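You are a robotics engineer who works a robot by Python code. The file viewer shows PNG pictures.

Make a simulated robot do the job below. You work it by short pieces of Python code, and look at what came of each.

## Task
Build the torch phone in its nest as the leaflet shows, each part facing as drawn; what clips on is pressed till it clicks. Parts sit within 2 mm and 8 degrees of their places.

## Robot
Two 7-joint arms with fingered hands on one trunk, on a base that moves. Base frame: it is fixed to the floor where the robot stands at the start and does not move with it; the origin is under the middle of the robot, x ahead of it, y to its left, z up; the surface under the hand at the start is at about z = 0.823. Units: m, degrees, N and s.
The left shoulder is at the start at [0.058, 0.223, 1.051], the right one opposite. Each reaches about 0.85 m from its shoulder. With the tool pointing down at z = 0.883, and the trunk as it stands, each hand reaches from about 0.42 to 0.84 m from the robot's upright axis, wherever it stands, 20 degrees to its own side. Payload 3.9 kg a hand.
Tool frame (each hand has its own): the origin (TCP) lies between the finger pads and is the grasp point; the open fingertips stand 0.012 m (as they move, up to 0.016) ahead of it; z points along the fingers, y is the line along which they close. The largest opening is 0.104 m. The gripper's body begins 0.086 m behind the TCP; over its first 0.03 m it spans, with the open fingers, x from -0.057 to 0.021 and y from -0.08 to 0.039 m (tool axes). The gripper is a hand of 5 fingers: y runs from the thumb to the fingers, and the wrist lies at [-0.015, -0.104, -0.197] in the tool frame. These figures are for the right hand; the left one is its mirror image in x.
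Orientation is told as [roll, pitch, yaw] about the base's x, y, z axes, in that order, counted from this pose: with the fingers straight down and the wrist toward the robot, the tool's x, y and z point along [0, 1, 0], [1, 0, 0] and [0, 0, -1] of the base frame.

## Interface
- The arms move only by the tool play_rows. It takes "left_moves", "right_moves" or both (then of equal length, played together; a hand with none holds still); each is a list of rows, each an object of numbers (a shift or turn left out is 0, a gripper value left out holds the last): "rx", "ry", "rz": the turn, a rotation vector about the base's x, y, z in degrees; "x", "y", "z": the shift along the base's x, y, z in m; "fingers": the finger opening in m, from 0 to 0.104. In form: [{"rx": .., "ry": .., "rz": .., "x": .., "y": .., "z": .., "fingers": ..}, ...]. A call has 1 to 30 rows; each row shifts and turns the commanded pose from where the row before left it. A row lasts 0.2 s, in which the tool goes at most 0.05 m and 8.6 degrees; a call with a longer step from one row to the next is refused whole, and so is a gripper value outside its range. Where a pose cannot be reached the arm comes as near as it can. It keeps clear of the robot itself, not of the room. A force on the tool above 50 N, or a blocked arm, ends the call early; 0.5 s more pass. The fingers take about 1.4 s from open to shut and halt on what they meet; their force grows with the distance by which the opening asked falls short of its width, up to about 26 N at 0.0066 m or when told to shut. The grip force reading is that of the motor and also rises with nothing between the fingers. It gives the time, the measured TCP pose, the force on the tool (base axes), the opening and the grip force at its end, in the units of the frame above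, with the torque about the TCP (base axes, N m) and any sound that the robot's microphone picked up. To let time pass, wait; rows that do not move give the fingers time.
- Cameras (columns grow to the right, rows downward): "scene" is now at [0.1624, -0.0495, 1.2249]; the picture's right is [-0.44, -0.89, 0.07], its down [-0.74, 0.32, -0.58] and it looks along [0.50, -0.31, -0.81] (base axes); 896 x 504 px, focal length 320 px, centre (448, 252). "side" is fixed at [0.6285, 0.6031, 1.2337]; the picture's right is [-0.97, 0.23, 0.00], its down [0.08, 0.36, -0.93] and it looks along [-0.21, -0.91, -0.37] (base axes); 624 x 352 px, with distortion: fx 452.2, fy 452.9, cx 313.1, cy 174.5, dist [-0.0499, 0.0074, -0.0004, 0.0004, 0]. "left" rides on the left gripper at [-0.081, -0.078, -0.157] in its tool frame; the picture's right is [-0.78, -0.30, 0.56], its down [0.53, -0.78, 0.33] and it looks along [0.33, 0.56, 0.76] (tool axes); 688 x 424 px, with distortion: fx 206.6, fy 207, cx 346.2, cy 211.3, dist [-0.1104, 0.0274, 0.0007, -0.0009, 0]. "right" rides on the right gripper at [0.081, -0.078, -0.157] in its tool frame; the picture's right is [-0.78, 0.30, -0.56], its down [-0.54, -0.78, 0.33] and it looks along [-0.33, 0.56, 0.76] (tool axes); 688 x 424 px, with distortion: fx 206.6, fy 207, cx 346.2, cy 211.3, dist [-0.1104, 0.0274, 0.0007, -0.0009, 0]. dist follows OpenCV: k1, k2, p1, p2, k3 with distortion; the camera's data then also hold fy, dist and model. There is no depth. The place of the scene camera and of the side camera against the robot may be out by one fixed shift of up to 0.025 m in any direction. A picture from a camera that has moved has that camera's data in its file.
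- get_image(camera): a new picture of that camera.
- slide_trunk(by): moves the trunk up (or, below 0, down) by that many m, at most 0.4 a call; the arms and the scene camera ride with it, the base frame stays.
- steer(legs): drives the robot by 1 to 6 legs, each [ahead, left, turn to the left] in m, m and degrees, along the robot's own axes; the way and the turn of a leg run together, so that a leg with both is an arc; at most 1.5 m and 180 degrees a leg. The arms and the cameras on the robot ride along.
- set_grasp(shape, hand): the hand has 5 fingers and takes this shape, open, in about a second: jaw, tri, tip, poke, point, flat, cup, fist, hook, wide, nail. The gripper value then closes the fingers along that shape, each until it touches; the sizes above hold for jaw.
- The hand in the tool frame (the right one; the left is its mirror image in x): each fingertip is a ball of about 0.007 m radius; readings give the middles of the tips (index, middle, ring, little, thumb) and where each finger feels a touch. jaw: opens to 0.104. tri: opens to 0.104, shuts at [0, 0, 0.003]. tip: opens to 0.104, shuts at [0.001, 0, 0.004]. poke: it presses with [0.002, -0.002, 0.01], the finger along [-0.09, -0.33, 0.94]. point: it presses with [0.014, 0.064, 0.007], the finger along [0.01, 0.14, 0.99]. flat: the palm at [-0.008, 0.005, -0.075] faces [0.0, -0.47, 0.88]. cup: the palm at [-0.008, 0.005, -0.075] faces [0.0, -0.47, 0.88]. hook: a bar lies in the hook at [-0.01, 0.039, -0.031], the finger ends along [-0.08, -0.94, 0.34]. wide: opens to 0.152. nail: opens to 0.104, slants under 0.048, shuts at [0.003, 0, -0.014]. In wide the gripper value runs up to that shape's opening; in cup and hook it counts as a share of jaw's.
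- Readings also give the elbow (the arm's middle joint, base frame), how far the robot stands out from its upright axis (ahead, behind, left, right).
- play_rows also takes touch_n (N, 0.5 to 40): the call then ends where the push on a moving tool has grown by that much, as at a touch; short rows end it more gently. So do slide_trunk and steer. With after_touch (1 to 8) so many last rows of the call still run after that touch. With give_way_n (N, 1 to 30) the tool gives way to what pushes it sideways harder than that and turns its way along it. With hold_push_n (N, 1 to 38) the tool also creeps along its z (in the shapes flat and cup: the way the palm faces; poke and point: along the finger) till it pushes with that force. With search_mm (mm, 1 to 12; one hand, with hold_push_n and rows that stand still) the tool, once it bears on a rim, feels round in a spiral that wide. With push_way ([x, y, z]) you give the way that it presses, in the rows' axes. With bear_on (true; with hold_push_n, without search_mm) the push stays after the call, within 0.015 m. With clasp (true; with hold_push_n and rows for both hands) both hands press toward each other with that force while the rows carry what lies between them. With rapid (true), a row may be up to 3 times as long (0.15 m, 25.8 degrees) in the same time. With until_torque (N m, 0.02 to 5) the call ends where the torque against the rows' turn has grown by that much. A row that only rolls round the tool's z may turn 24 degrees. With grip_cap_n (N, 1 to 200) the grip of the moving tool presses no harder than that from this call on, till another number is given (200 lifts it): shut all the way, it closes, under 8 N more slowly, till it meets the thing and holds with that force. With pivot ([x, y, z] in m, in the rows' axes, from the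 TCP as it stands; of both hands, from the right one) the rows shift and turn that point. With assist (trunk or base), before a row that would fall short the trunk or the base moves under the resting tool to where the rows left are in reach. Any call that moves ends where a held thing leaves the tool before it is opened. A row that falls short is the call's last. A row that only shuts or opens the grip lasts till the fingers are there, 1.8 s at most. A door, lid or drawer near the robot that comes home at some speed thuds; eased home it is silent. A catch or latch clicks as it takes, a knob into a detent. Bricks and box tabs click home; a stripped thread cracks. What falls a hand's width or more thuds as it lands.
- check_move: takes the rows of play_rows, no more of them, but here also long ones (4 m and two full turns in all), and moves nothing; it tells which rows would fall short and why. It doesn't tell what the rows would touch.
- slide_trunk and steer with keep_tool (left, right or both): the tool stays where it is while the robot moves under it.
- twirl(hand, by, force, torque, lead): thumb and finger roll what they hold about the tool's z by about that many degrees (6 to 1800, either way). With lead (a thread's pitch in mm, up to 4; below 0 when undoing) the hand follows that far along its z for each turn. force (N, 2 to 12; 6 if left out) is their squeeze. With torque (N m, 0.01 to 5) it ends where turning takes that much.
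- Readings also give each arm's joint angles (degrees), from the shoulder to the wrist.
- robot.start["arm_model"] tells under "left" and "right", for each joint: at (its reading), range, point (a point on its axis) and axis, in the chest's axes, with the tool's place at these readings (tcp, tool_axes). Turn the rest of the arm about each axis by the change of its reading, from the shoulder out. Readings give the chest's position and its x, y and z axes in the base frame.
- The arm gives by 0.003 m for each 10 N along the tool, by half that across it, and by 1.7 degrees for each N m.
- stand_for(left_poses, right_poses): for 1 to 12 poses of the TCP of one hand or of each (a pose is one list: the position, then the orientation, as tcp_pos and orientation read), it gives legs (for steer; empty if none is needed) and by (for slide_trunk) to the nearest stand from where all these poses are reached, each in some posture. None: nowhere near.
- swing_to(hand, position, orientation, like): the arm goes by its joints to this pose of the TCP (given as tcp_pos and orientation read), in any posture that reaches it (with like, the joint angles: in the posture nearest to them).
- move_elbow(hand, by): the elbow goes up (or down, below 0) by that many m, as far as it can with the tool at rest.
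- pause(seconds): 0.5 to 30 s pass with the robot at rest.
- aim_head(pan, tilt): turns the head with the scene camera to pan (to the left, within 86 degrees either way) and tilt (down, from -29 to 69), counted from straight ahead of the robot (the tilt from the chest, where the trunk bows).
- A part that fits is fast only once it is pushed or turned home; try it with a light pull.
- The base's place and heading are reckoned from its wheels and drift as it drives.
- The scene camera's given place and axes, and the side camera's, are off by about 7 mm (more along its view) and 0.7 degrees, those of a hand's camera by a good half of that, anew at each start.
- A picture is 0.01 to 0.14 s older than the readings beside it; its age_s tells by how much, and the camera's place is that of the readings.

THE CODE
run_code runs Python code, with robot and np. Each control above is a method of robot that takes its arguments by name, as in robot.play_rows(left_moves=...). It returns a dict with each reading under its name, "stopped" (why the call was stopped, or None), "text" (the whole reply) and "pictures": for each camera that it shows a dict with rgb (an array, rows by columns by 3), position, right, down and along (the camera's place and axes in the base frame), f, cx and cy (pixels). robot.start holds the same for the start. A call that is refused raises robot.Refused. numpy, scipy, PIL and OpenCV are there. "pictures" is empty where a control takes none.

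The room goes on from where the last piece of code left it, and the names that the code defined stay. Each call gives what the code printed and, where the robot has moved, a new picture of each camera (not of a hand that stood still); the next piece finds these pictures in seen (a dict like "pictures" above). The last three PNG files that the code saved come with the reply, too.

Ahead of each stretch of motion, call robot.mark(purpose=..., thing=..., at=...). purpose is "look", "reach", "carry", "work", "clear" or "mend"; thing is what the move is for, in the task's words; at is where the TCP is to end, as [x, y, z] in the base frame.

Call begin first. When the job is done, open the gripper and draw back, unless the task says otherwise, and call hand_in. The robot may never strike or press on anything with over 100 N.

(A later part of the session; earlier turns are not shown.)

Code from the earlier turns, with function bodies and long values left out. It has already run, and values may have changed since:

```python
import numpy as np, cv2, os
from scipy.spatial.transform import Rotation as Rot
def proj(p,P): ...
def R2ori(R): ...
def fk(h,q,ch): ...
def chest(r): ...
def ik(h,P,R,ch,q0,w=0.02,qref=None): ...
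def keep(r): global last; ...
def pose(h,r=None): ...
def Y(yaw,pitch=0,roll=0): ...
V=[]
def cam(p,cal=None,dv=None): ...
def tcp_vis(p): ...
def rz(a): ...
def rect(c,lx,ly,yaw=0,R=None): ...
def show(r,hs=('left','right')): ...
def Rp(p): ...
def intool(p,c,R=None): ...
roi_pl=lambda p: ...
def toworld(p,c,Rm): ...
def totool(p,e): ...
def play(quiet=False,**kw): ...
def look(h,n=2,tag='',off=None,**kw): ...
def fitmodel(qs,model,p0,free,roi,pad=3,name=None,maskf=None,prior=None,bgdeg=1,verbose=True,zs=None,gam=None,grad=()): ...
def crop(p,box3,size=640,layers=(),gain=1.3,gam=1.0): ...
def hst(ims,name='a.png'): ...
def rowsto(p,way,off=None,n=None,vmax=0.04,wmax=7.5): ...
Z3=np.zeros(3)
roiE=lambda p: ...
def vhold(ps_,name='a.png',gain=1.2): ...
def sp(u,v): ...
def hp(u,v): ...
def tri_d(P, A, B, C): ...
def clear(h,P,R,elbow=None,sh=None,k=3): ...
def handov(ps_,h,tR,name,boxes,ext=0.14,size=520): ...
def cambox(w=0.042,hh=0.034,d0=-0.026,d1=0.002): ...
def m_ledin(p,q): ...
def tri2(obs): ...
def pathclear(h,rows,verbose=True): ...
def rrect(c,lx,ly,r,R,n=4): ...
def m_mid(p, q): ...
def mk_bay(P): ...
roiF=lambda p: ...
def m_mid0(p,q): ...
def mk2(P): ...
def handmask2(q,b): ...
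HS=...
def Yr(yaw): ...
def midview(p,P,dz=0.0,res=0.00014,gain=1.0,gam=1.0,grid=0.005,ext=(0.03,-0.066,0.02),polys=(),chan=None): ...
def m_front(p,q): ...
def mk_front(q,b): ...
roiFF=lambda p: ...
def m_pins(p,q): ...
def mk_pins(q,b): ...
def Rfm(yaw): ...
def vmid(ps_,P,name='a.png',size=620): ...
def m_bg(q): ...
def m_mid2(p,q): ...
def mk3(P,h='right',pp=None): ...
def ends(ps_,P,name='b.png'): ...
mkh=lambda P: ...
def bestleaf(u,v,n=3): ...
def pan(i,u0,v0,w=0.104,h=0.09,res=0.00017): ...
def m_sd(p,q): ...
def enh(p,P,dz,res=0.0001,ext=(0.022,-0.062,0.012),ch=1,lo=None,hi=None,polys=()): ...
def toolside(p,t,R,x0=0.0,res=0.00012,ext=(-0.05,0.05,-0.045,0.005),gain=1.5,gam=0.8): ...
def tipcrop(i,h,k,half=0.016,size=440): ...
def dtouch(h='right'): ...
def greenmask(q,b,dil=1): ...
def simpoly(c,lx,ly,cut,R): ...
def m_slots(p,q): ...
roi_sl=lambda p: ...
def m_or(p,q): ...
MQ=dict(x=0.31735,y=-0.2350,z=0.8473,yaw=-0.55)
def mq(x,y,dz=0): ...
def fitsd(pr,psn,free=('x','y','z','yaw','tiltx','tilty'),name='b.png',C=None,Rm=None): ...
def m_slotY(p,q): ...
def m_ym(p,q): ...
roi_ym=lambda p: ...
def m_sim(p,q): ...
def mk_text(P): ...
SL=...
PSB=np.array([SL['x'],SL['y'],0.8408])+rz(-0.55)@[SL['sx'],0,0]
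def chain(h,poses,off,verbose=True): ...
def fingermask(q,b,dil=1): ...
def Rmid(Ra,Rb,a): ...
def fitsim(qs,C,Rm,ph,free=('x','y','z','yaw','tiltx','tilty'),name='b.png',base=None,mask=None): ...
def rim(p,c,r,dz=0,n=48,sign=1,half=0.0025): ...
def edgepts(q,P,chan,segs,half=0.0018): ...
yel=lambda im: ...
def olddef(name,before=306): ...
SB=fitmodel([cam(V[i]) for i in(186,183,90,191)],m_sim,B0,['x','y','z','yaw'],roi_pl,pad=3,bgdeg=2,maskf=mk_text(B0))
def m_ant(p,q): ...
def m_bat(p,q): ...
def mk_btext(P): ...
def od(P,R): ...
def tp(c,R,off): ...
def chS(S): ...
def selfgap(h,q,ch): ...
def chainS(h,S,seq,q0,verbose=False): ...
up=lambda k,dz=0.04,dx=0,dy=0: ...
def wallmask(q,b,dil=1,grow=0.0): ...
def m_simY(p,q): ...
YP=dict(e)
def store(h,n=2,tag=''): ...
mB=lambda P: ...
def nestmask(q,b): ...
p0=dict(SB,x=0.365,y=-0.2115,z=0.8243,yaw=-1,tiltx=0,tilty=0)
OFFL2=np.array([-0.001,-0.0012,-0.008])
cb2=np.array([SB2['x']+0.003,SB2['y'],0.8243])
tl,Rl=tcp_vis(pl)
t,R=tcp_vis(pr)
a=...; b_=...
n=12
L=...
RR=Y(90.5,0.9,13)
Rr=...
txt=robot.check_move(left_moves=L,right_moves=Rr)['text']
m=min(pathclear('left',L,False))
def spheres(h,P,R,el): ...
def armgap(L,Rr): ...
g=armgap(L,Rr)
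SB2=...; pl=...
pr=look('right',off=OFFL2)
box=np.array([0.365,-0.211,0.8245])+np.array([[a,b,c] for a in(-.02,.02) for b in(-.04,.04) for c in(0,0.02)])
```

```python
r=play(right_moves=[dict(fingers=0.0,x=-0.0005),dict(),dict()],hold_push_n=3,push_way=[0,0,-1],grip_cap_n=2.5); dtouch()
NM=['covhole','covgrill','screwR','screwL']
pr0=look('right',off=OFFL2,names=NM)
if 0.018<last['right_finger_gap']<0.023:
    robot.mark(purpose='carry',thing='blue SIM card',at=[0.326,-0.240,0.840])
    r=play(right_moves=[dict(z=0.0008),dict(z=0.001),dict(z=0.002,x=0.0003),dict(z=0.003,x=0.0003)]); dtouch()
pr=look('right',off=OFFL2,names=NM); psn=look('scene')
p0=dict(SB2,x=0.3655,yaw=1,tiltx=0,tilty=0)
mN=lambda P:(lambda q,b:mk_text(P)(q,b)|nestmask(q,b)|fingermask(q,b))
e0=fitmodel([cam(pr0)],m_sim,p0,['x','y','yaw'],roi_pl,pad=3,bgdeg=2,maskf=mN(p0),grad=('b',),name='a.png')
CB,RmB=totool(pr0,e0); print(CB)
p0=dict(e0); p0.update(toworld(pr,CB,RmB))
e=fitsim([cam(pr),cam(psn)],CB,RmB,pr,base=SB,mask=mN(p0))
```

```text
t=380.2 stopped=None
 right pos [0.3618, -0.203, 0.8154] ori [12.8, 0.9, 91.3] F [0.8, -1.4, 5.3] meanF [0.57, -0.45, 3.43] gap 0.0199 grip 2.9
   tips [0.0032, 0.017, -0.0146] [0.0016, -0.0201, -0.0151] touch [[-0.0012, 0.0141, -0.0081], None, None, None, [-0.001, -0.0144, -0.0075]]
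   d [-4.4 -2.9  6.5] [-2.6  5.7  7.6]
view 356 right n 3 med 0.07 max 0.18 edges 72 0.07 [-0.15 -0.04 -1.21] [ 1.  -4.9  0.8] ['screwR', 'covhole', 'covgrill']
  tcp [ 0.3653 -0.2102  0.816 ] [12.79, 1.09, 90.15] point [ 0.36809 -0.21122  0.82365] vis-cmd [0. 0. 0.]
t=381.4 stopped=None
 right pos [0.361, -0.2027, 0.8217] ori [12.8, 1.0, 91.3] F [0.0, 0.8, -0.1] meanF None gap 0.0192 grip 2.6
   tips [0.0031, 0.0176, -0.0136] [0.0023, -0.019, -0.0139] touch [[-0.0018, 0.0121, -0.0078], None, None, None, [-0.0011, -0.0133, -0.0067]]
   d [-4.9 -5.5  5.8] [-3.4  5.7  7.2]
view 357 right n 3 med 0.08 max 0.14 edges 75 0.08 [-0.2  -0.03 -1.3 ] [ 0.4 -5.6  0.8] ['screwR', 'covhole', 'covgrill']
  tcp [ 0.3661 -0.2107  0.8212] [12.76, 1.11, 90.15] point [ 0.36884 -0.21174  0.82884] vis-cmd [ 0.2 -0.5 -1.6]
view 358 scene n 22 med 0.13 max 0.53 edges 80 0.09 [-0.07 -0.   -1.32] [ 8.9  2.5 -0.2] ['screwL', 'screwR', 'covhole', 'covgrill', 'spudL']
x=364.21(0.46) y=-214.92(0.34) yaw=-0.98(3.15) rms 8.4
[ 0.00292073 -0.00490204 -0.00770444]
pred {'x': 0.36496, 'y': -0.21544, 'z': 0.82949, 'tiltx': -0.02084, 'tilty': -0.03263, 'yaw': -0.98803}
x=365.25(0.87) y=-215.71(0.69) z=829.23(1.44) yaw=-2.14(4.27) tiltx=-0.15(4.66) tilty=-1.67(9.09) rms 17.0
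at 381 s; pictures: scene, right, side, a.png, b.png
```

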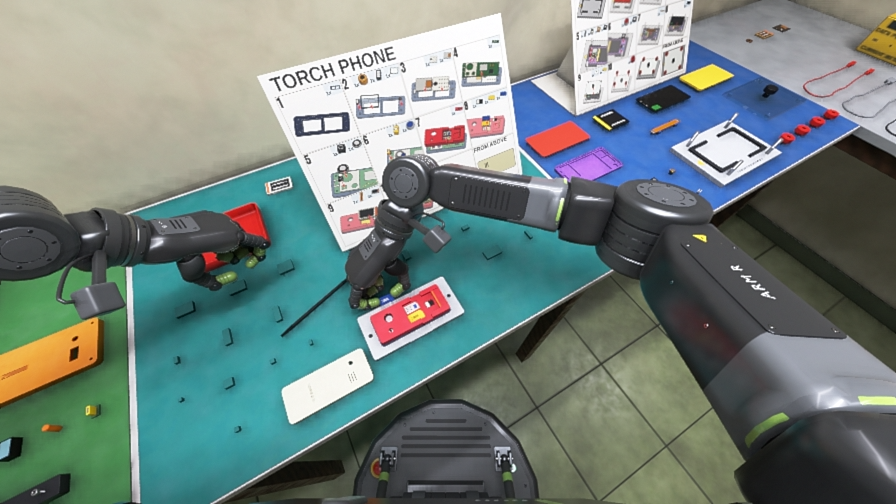

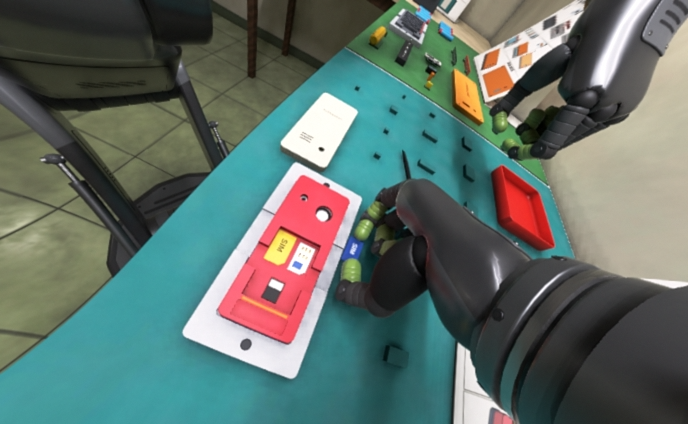

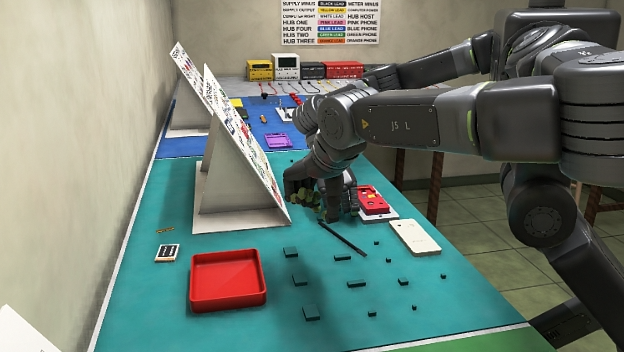

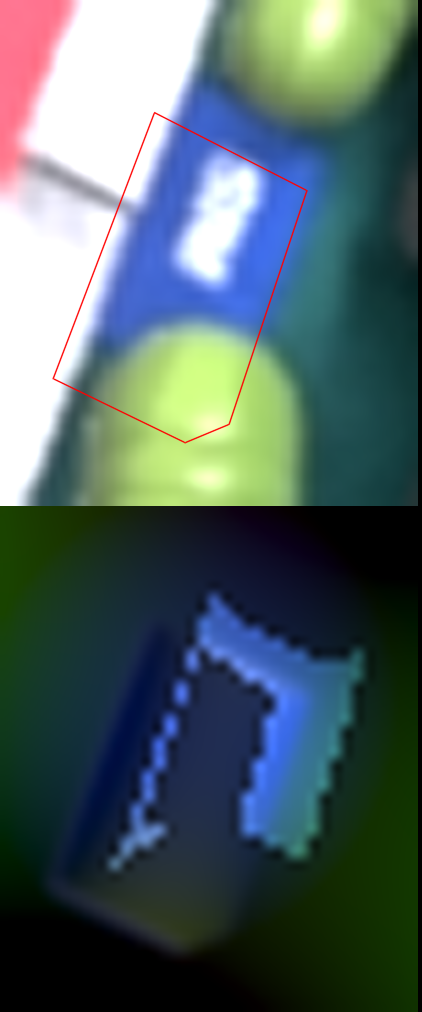

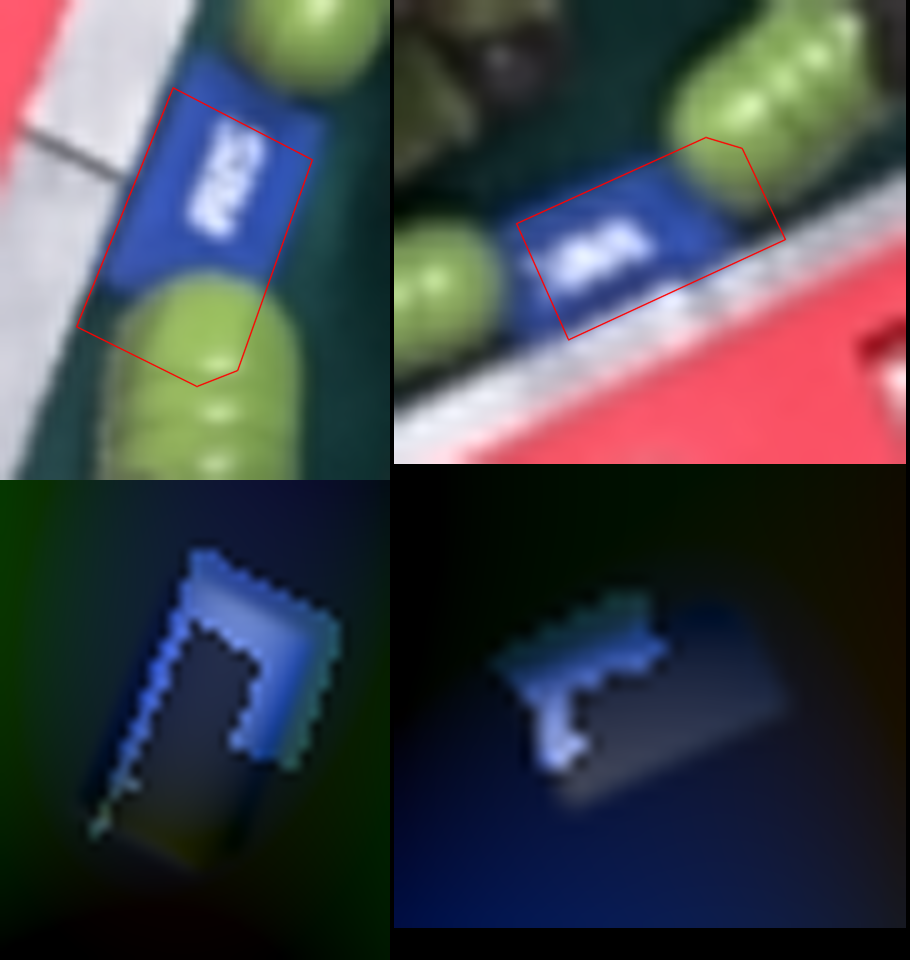

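```python
def m_simB(p,q):
    c=np.array([p['x'],p['y'],p['z']]); R=Rp(p)
    return [('b',simpoly(c,p['lx'],p['ly'],p['cut'],R),None),('t',rect(c+R@[p['tx'],p['ty'],0],p['tlx'],p['tly'],R=R),None)]
B1=dict(SB,x=0.6315,y=-0.1165,z=0.8243,tx=0,ty=0.0018,tlx=0.0045,tly=0.011,tiltx=0,tilty=0,cut=0.0033)
for i in(186,183,90):
    t_=fitmodel([cam(V[i])],m_simB,B1,['x','y','yaw','tx','ty','tlx','tly'],roi_pl,pad=3,bgdeg=1)
B1.update(tx=0.0,ty=t_['ty'],tlx=t_['tlx'],tly=t_['tly'])
def fitB(qs,p0,free,name='b.png',extra=None,prior=None):
    mf=lambda q,b:fingermask(q,b)|(extra(q,b) if extra else False)
    return fitmodel(qs,m_simB,p0,list(free),roi_pl,pad=2,bgdeg=1,maskf=mf,name=name,prior=prior)
CB=np.array([0.0018,-0.0007,-0.0086]); p0=dict(B1); p0.update(toworld(pr,CB,RmB)); p0.update(tiltx=0,tilty=0)
e=fitB([cam(pr),cam(psn)],p0,['x','y','z','yaw'],extra=nestmask,prior=dict(z=(p0['z'],0.0004)))
print(intool(pr,[e['x'],e['y'],e['z']]))
p0=dict(B1); p0.update(toworld(pr0,CB,RmB)); p0.update(tiltx=0,tilty=0,z=0.8243)
e0=fitB([cam(pr0)],p0,['x','y','yaw'],extra=nestmask,name='a.png'); print(intool(pr0,[e0['x'],e0['y'],e0['z']]))
```

```text
x=631.32(0.08) y=-117.05(0.07) yaw=-53.17(0.42) tx=0.07(0.08) ty=2.02(0.10) tlx=4.59(0.08) tly=10.97(0.12) rms 9.2
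x=631.08(0.09) y=-117.24(0.08) yaw=-53.27(0.47) tx=0.17(0.08) ty=2.16(0.11) tlx=4.60(0.09) tly=11.13(0.13) rms 8.6
x=630.90(0.10) y=-115.71(0.08) yaw=-54.53(0.50) tx=0.11(0.09) ty=1.86(0.11) tlx=4.55(0.10) tly=11.07(0.13) rms 5.0
x=365.78(0.14) y=-211.05(0.20) z=829.09(0.41) yaw=-3.24(0.87) rms 10.6
[ 2.04 -0.5  -7.57]
x=365.23(0.06) y=-210.49(0.10) yaw=-3.35(0.98) rms 11.1
[ 1.93 -0.47 -8.02]
at 381 s; pictures: b.png, a.png
```

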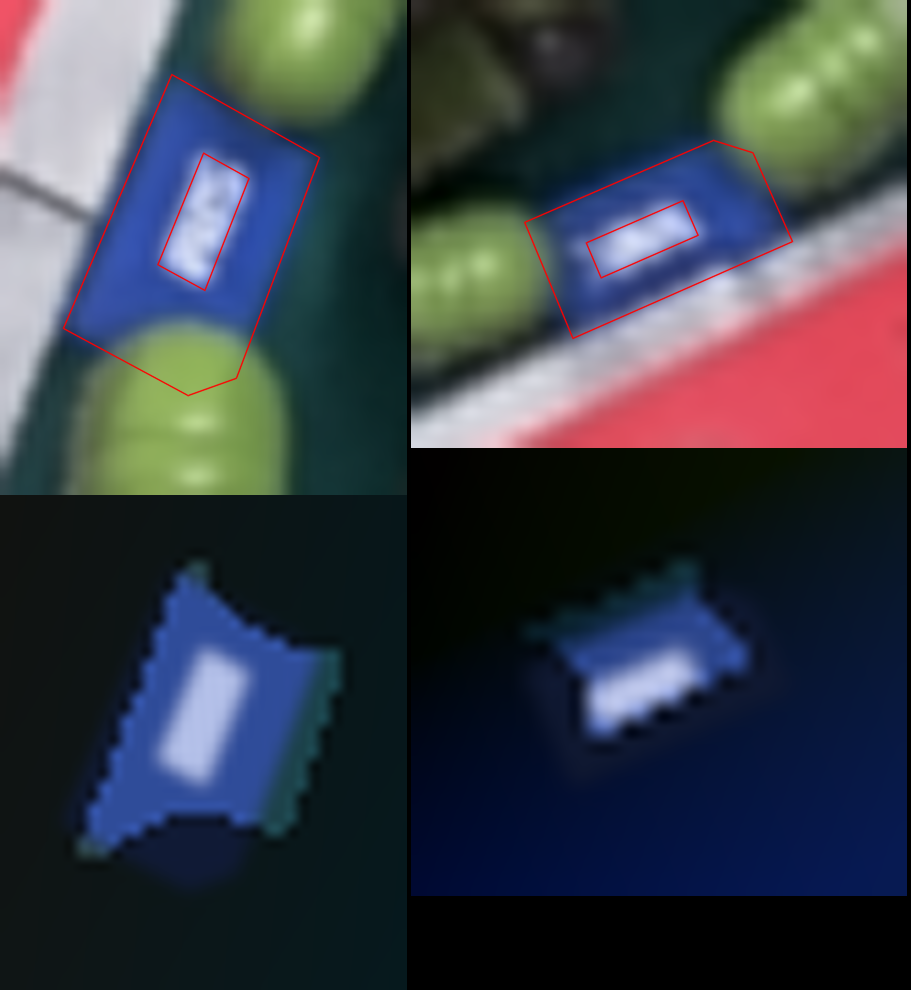

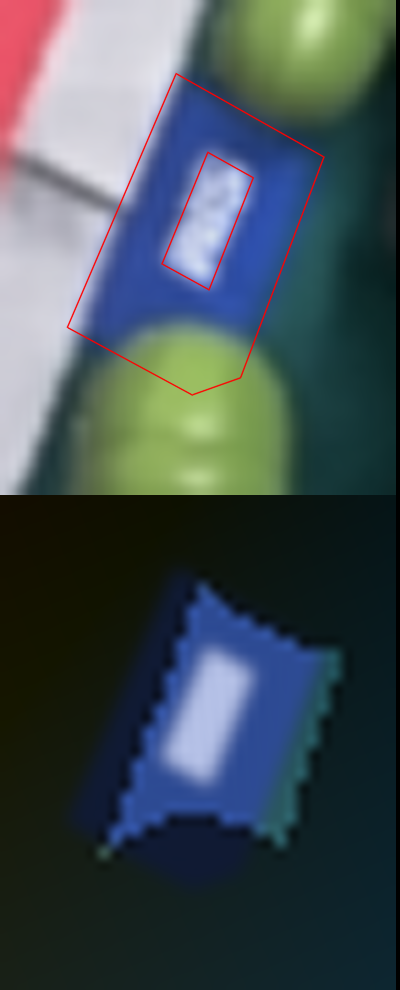

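```python
p0=dict(B1); p0.update(toworld(pr,np.array([0.00195,-0.0005,-0.0079]),RmB)); p0.update(tiltx=0,tilty=0,yaw=-3.2)
e=fitB([cam(pr)],p0,['x','y','yaw'],extra=nestmask,name=None)
CB,RmB=totool(pr,e); Rt=rz(-0.6)@RmB.T; print(CB,R2ori(Rt))
t,R=tcp_vis(pr); c0=t+R@CB
rows=rowsto(pr,[(c0+[0.001,0,0.012],R),(c0+[-0.004,-0.005,0.026],Rmid(R,Rt,0.3)),(np.r_[PSB[:2]+[0.008,0.006],0.856],Rt),(np.r_[PSB[:2],0.8518],Rt)],off=CB,vmax=0.014); print(len(rows))
r=play(right_moves=rows); dtouch()
pr=look('right',off=CB,names=NM); psn=look('scene'); pl=look('left',off=Z3)
p0=dict(B1); p0.update(toworld(pr,CB,RmB)); print({k:round(float(v),5) for k,v in toworld(pr,CB,RmB).items()},PSB)
e=fitB([cam(pr),cam(psn)],p0,['x','y','z','yaw','tiltx','tilty'],prior=dict(z=(p0['z'],0.0004),tiltx=(0,2),tilty=(0,4)))
box=PSB+np.array([[a,b,c] for a in(-.03,.02) for b in(-.035,.035) for c in(0,0.02)])
hst([crop(pr,box,size=600,gain=1.0),crop(psn,box,size=600,gain=1.0),crop(pl,box,size=500,gain=1.0)],'a.png')
```

```text
x=365.70(0.06) y=-211.16(0.11) yaw=-3.22(0.97) rms 11.0
[ 0.002188   -0.00062025 -0.0078437 ] [12.76082296  1.11447703 92.76914546]
6
t=383.1 stopped=None
 right pos [0.3233, -0.2346, 0.8438] ori [13.2, 0.9, 94.2] F [-0.6, -0.5, 0.2] meanF None gap 0.0192 grip 2.6
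   tips [0.0031, 0.0176, -0.0136] [0.0023, -0.019, -0.0139] touch [[-0.0018, 0.0115, -0.0083], None, None, None, [-0.0005, -0.0131, -0.0065]]
   d [-4.9 -6.1  5.3] [-2.8  5.9  7.4]
view 359 right n 2 med 0.06 max 0.12 edges 58 0.07 [ 0.02 -0.01 -1.18] [-0.3 -3.8  1.1] ['screwR', 'covhole']
  tcp [ 0.3261 -0.2409  0.8441] [13.24, 0.89, 93.01] point [ 0.32579 -0.24139  0.85225] vis-cmd [-0.6  0.2 -1.2]
view 360 scene n 27 med 0.11 max 0.34 edges 69 0.08 [-0.06 -0.01 -1.3 ] [ 8.8  2.2 -0.3] ['screwL', 'screwR', 'covhole', 'covgrill', 'spudL', 'spudR']
view 361 left n 24 med 0.10 max 0.95 edges 56 0.08 [-0.05  0.05 -1.18] [ 7.9 -7.   0.1] ['screwL', 'covhole', 'covgrill', 'spudL', 'spudR']
  tcp [ 0.476  -0.0372  0.905 ] [0.02, -0.07, -73.48] point [ 0.47603 -0.03723  0.90504] vis-cmd [4.8 0.3 0. ]
{'x': 0.32579, 'y': -0.24139, 'z': 0.85225, 'tiltx': 0.19436, 'tilty': 0.48688, 'yaw': -0.36836} [ 0.32583358 -0.2412507   0.8408    ]
x=325.90(0.21) y=-241.41(0.30) z=851.84(0.65) yaw=0.89(1.08) tiltx=0.38(2.68) tilty=-1.61(3.47) rms 20.6
at 383 s; pictures: scene, right, side, b.png, a.png
```

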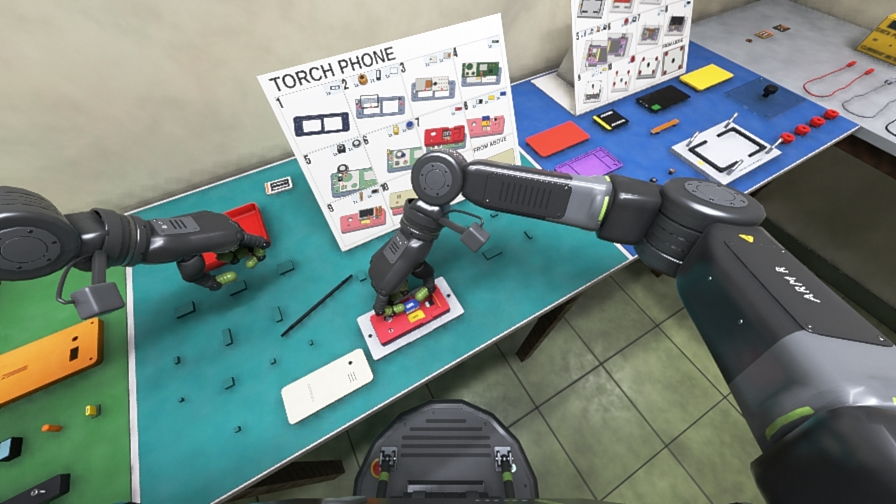

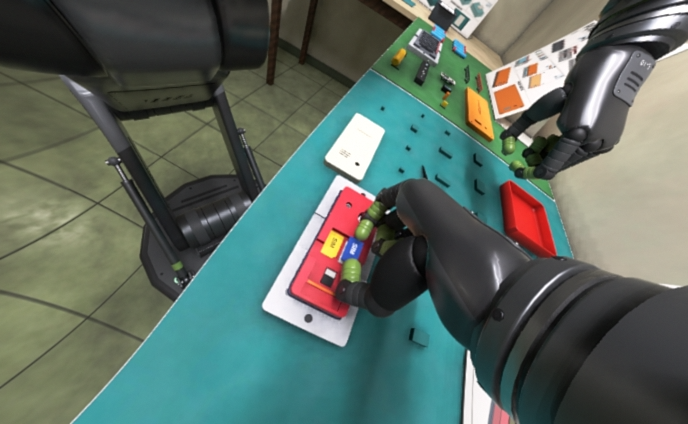

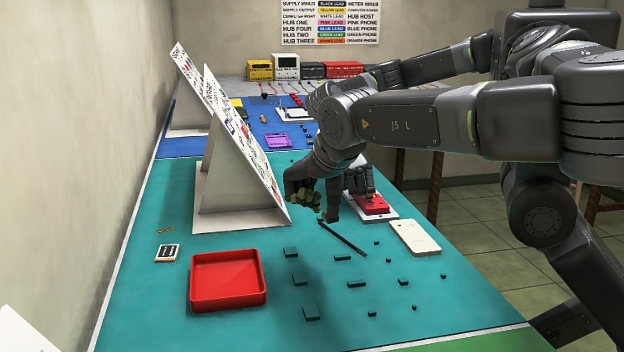

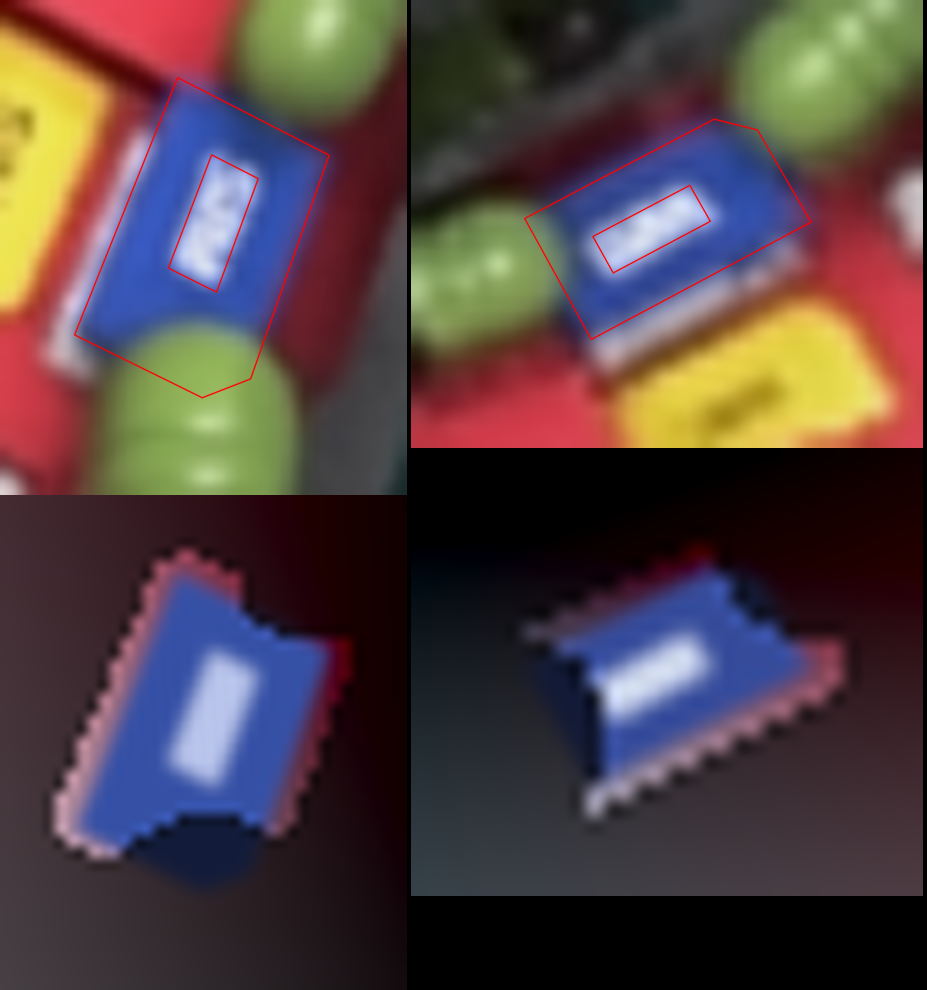

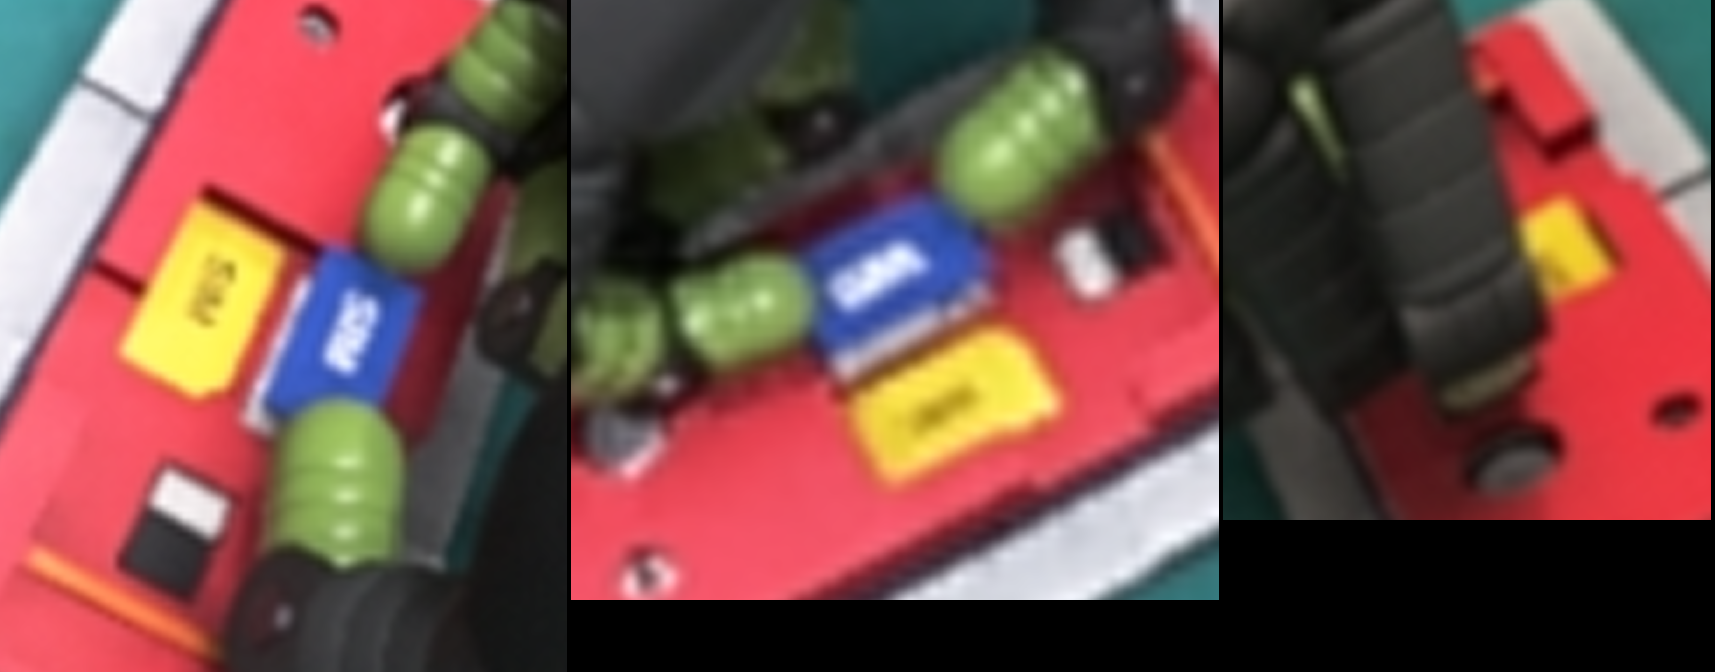

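```python
def sideedges(q,P,chan,n=14,half=0.0022,ys=(-0.008,0.0115)):
    R=Rp(P); c=np.array([P['x'],P['y'],P['z']]); im=chan(q['rgbf']).astype(np.float32); out=[]
    for sg,yr in((1,(max(ys[0],-0.007),ys[1])),(-1,ys)):
        yy=np.linspace(yr[0],yr[1],n); o=[]
        for y in yy:
            s=np.linspace(-half,half,89); W=c+np.c_[sg*(P['lx']/2+s),0*s+y,0*s]@R.T; uv=proj(q,W).astype(np.float32)
            v=cv2.remap(im,uv[None,:,0],uv[None,:,1],cv2.INTER_CUBIC)[0]; hi,lo=v[:14].mean(),v[-14:].mean()
            o.append(s[0]+np.clip((v-lo)/(hi-lo),-0.2,1.2).mean()*2*half)
        o=np.array(o)*sg; k=np.polyfit(yy,o,1); out.append((round(P['yaw']-np.degrees(k[0]),2),round(k[1]*1e3,2),round(float(np.std(o-np.polyval(k,yy)))*1e3,2)))
    return out
blu=lambda im:im[...,2]-im[...,0]
print(sideedges(cam(pr),p0,blu),sideedges(cam(psn),p0,blu))
r=play(right_moves=[dict(y=0.0001,z=-0.002),dict(z=-0.0013)]); dtouch()
pr=look('right',off=CB,names=NM); psn=look('scene')
p0=dict(B1); p0.update(toworld(pr,CB,RmB)); print({k:round(float(v),5) for k,v in toworld(pr,CB,RmB).items()},PSB)
def m_simB2(p,q): return [('n',simpoly(np.r_[PSB[:2],0.8408],SL['lx'],SL['ly'],SL['cut'],rz(-0.6)),None),('yy',simpoly([YP['x'],YP['y'],YP['z']],0.015,0.025,0.003,rz(-0.4)),None)]+m_simB(p,q)
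e=fitmodel([cam(pr),cam(psn)],m_simB2,p0,['x','y','z','yaw'],roi_pl,pad=2,bgdeg=1,maskf=fingermask,name='b.png',prior=dict(z=(p0['z'],0.0004)))
print(sideedges(cam(pr),p0,blu),sideedges(cam(psn),p0,blu))
P=dict(x=PSB[0],y=PSB[1],z=e['z'],yaw=-0.6)
hst([midview(p,P,res=0.00005,ext=(0.012,-0.016,0.016),grid=0,polys=[simpoly([0,0,0],0.015,0.025,0.003,np.eye(3))[:,:2]],gain=1.3) for p in(pr,psn)],'a.png')
```

```text
[(np.float64(-1.14), np.float64(-0.07), 0.09), (np.float64(-1.14), np.float64(-0.29), 0.04)] [(np.float64(-1.29), np.float64(0.14), 0.07), (np.float64(-0.42), np.float64(-0.22), 0.06)]
t=383.9 stopped=None
 right pos [0.3232, -0.2332, 0.8403] ori [13.2, 0.9, 94.2] F [-0.2, -0.5, -0.5] meanF None gap 0.0192 grip 2.8
   tips [0.0031, 0.0176, -0.0136] [0.0023, -0.019, -0.0139] touch [[-0.002, 0.0116, -0.0083], None, None, None, [-0.001, -0.0128, -0.007]]
   d [-5.1 -6.   5.3] [-3.3  6.2  6.9]
view 362 right n 2 med 0.07 max 0.11 edges 58 0.07 [-0.05 -0.02 -1.3 ] [ 0.5 -4.6  0.4] ['screwR', 'covhole']
  tcp [ 0.3263 -0.2403  0.8407] [13.26, 0.84, 93.01] point [ 0.32599 -0.2408   0.84886] vis-cmd [-0.4  0.7 -1.3]
view 363 scene n 27 med 0.11 max 0.31 edges 68 0.08 [-0.07 -0.02 -1.31] [ 8.9  2.4 -0.4] ['screwL', 'screwR', 'covhole', 'covgrill', 'spudL', 'spudR']
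{'x': 0.32599, 'y': -0.2408, 'z': 0.84886, 'tiltx': 0.24769, 'tilty': 0.51555, 'yaw': -0.36336} [ 0.32583358 -0.2412507   0.8408    ]
x=326.14(0.16) y=-240.82(0.25) z=848.24(0.50) yaw=0.29(0.70) rms 16.1
[(np.float64(-1.08), np.float64(0.01), 0.09), (np.float64(-0.84), np.float64(-0.27), 0.03)] [(np.float64(-0.87), np.float64(0.09), 0.07), (np.float64(-0.39), np.float64(-0.24), 0.06)]
at 384 s; pictures: scene, right, side, b.png, a.png
```

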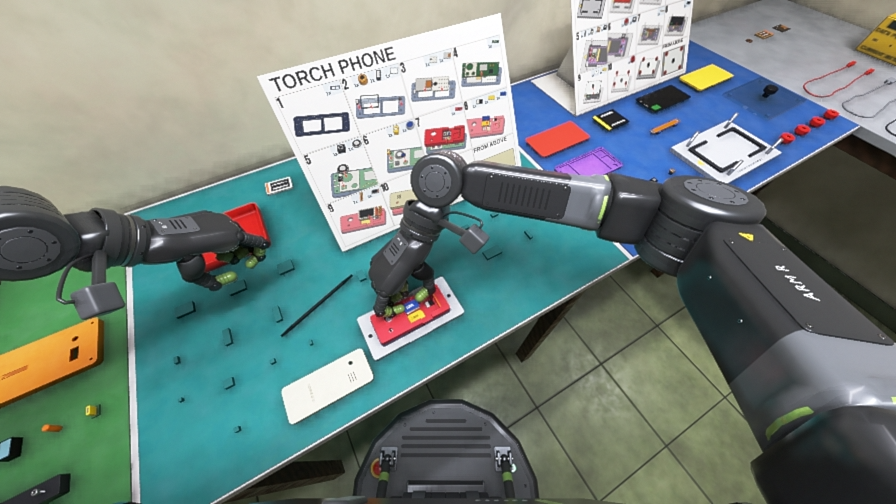

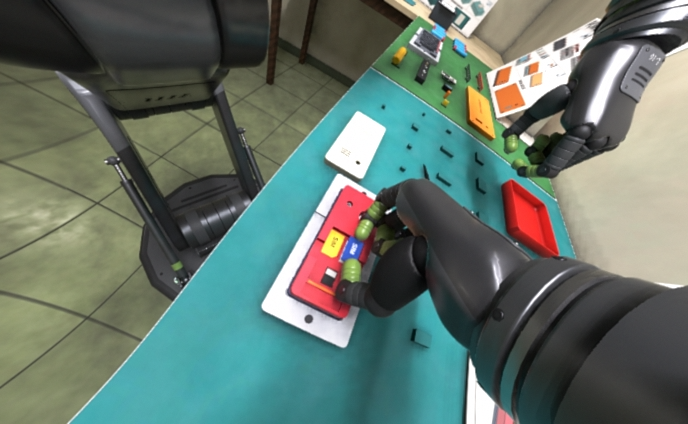

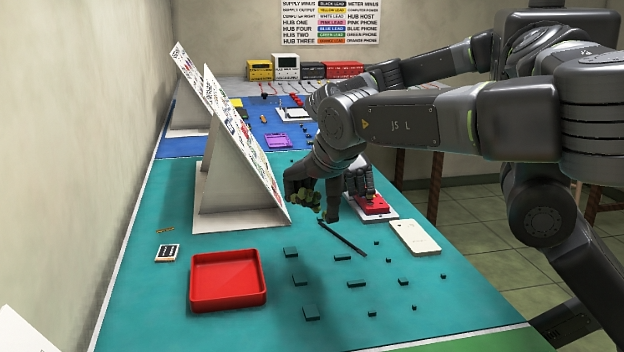

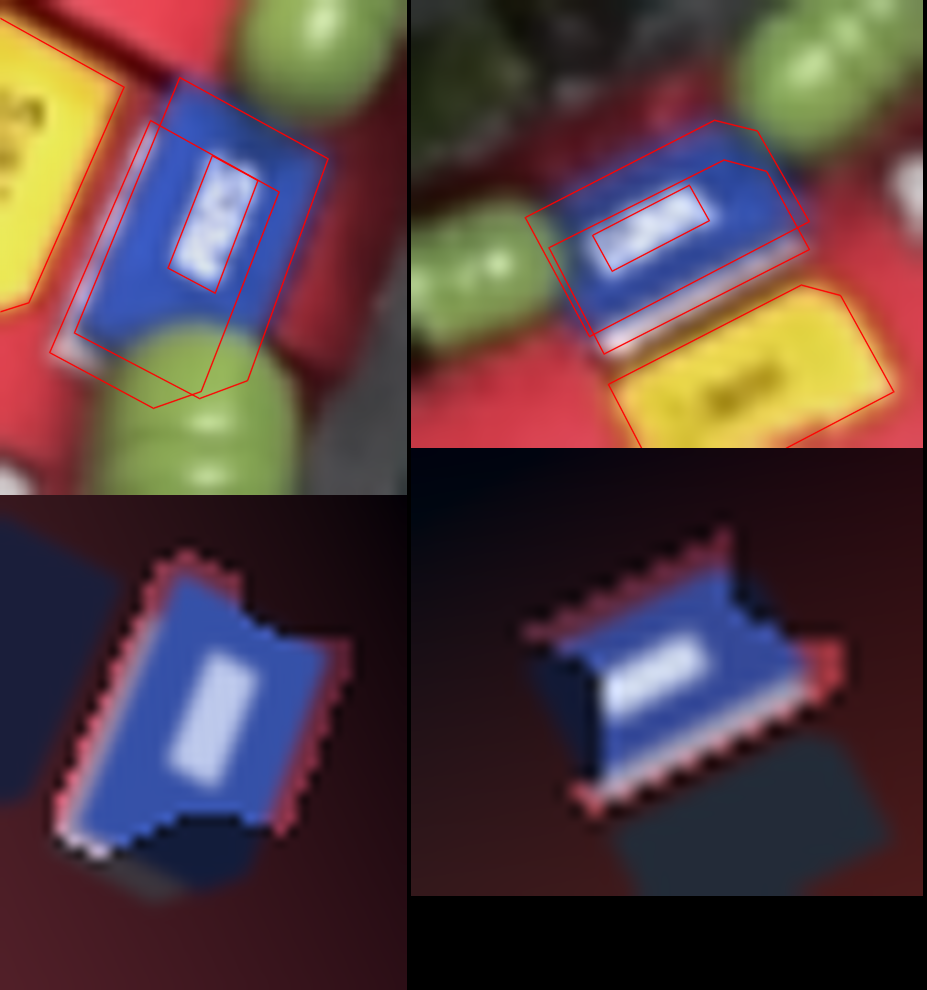

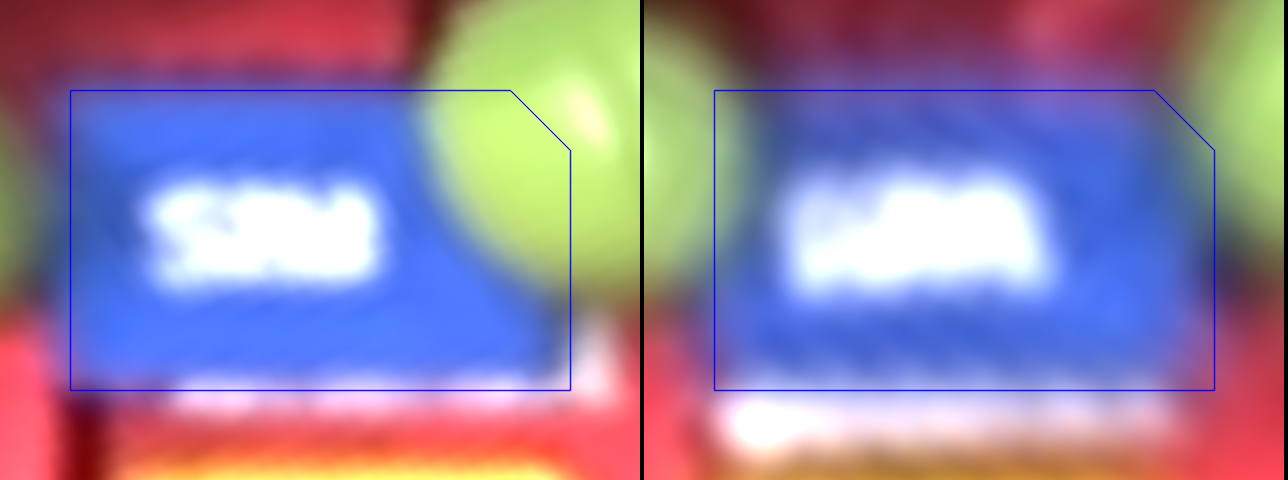

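```python
r=play(right_moves=[dict(x=-0.00015,y=-0.0007)]); dtouch()
pr=look('right',off=CB,names=NM); psn=look('scene')
p0=dict(B1); p0.update(toworld(pr,CB,RmB)); print({k:round(float(v),5) for k,v in toworld(pr,CB,RmB).items()},PSB)
e=fitmodel([cam(pr),cam(psn)],m_simB2,p0,['x','y','z','yaw'],roi_pl,pad=2,bgdeg=1,maskf=fingermask,prior=dict(z=(p0['z'],0.0004)))
print(sideedges(cam(pr),p0,blu),sideedges(cam(psn),p0,blu))
P=dict(x=PSB[0],y=PSB[1],z=(e['z']+p0['z'])/2,yaw=-0.6)
hst([midview(p,P,res=0.00005,ext=(0.012,-0.016,0.016),grid=0,polys=[simpoly([0,0,0],0.015,0.025,0.003,np.eye(3))[:,:2]],gain=1.3) for p in(pr,psn)],'a.png')
```

```text
t=384.2 stopped=None
 right pos [0.3226, -0.2345, 0.8418] ori [13.2, 0.9, 94.2] F [0.9, -0.3, 0.0] meanF None gap 0.0192 grip 2.6
   tips [0.0031, 0.0176, -0.0136] [0.0023, -0.019, -0.0139] touch [[-0.0019, 0.0115, -0.0083], None, None, None, [-0.0014, -0.0129, -0.0068]]
   d [-5.  -6.1  5.3] [-3.7  6.1  7.1]
view 364 right n 2 med 0.06 max 0.11 edges 57 0.05 [-0.03 -0.01 -1.31] [ 0.3 -3.8 -0.1] ['screwR', 'covhole']
  tcp [ 0.3262 -0.2408  0.8405] [13.13, 0.9, 93.03] point [ 0.32585 -0.24133  0.84867] vis-cmd [-0.4  0.8 -1.4]
view 365 scene n 27 med 0.11 max 0.38 edges 69 0.07 [-0.07 -0.01 -1.31] [ 8.9  2.6 -0.4] ['screwL', 'screwR', 'covhole', 'covgrill', 'spudL', 'spudR']
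{'x': 0.32585, 'y': -0.24133, 'z': 0.84867, 'tiltx': 0.18902, 'tilty': 0.38581, 'yaw': -0.34461} [ 0.32583358 -0.2412507   0.8408    ]
x=326.08(0.15) y=-241.24(0.22) z=847.84(0.45) yaw=0.30(0.70) rms 16.2
[(np.float64(-0.76), np.float64(0.07), 0.04), (np.float64(-0.75), np.float64(-0.27), 0.03)] [(np.float64(-0.7), np.float64(0.1), 0.05), (np.float64(-0.36), np.float64(-0.23), 0.05)]
at 384 s; pictures: scene, side, a.png
```

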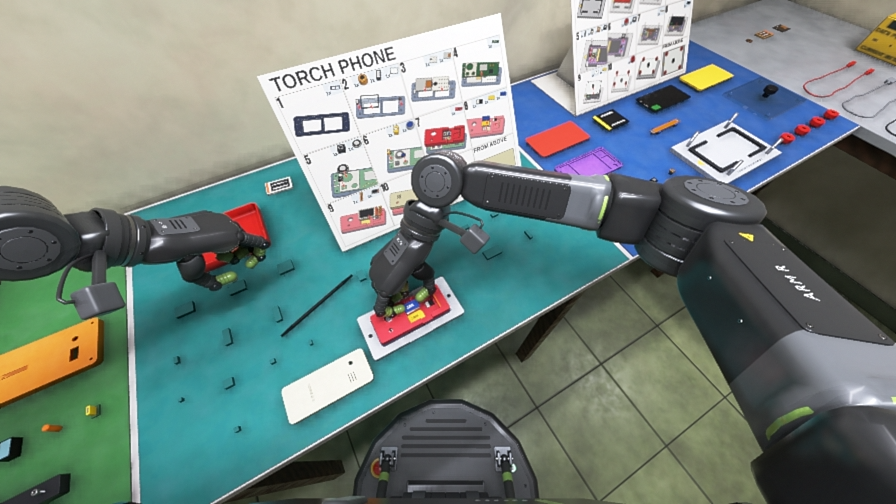

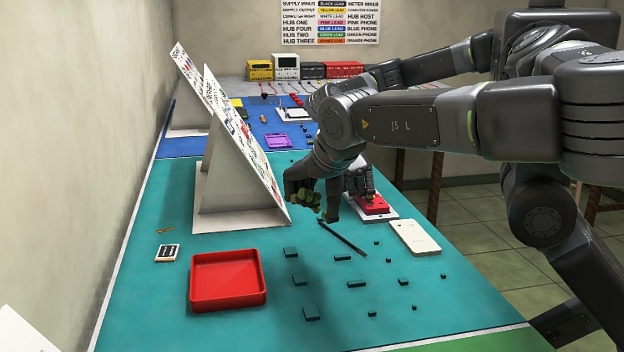

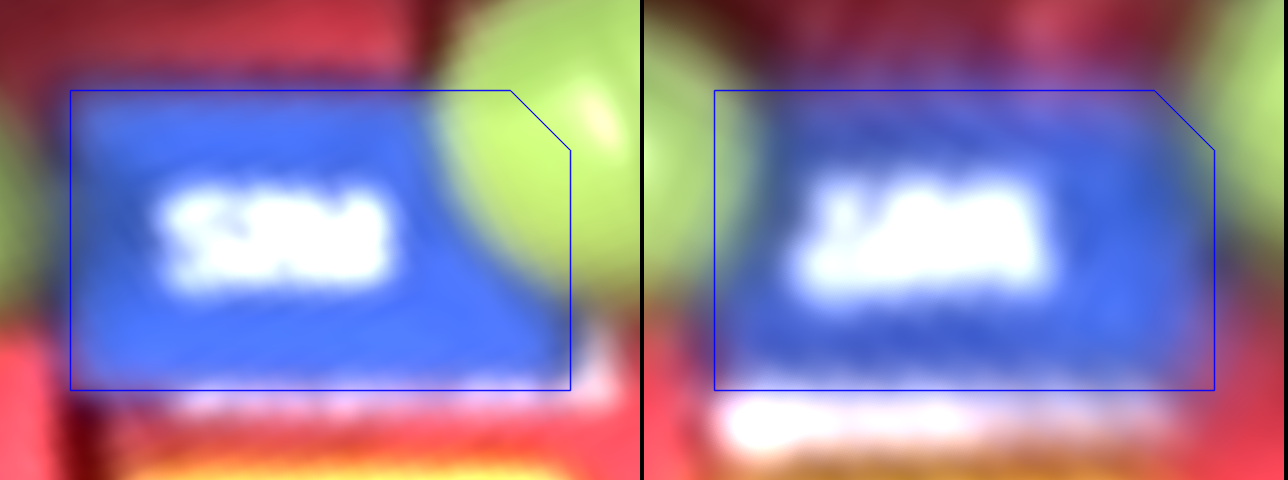

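```python
robot.mark(purpose='clear',thing='blue SIM card',at=[0.318,-0.245,0.872])
RP=Y(90,-22,0)
t,R=tcp_vis(pr)
rows=[dict(fingers=0.027)]+rowsto(pr,[(t+[0,0,0.012],R,0.027),(np.array([0.316,-0.246,0.874]),RP,0.027)],off=Z3,wmax=8.0)
r=play(right_moves=rows)
r=keep(robot.set_grasp(shape='poke',hand='right')); show(r,['right']); print(last['right_fingertips'])
pr=look('right',off=Z3,names=NM); psn=look('scene'); pl=look('left',off=Z3)
pk=[simpoly([s*0.0085,-0.0061,0],0.015,0.025,0.003,np.eye(3))[:,:2] for s in(1,-1)]+[rect([0.0002,-0.035,0],0.011,0.015)[:,:2]]
hst([midview(p,MQ,dz=-0.0057,res=0.0001,gain=1.1,ext=(0.021,-0.048,0.012),grid=0,polys=pk) for p in(pr,psn,pl)],'a.png')
```

```text
t=386.4 stopped=None
 right pos [0.3133, -0.2404, 0.874] ori [-0.1, -22.0, 91.0] F [0.4, -0.2, 0.2] meanF None gap 0.0263 grip 0.1
   tips [0.0033, 0.0204, -0.0126] [0.002, -0.0217, -0.0156] touch None
t=388.0 stopped=None
 right pos [0.3129, -0.2409, 0.8736] ori [-0.1, -22.0, 91.0] F [0.7, 0.6, -0.5] meanF None gap 0.0 grip 0.2
   tips [0.0011, 0.0067, 0.0049] [0.01, 0.0006, -0.0398] touch None
[[0.0011, 0.0067, 0.0049], [-0.0085, -0.0031, -0.0411], [-0.0251, -0.0071, -0.0492], [-0.0395, -0.0092, -0.0548], [0.01, 0.0006, -0.0398]]
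view 366 right n 1 med 0.09 max 0.09 edges 62 0.09 [-0.   -0.04 -1.22] [ 0.  -4.5  1. ] ['covhole']
  tcp [ 0.3157 -0.2468  0.8734] [-0.09, -21.85, 89.84] point [ 0.3157  -0.24683  0.87338] vis-cmd [-0.8  0.2 -2.1]
view 367 scene n 31 med 0.10 max 0.29 edges 64 0.07 [-0.06 -0.   -1.31] [ 8.9  2.3 -0.3] ['screwL', 'covhole', 'covgrill', 'spudL', 'spudR']
view 368 left n 24 med 0.11 max 1.02 edges 68 0.10 [-0.07  0.06 -1.19] [ 8.1 -6.8 -0.1] ['screwL', 'covhole', 'covgrill', 'spudL', 'spudR']
  tcp [ 0.4762 -0.0373  0.905 ] [0.01, -0.09, -73.49] point [ 0.47621 -0.03727  0.90498] vis-cmd [ 4.9  0.3 -0. ]
at 388 s; pictures: scene, right, side, a.png
```

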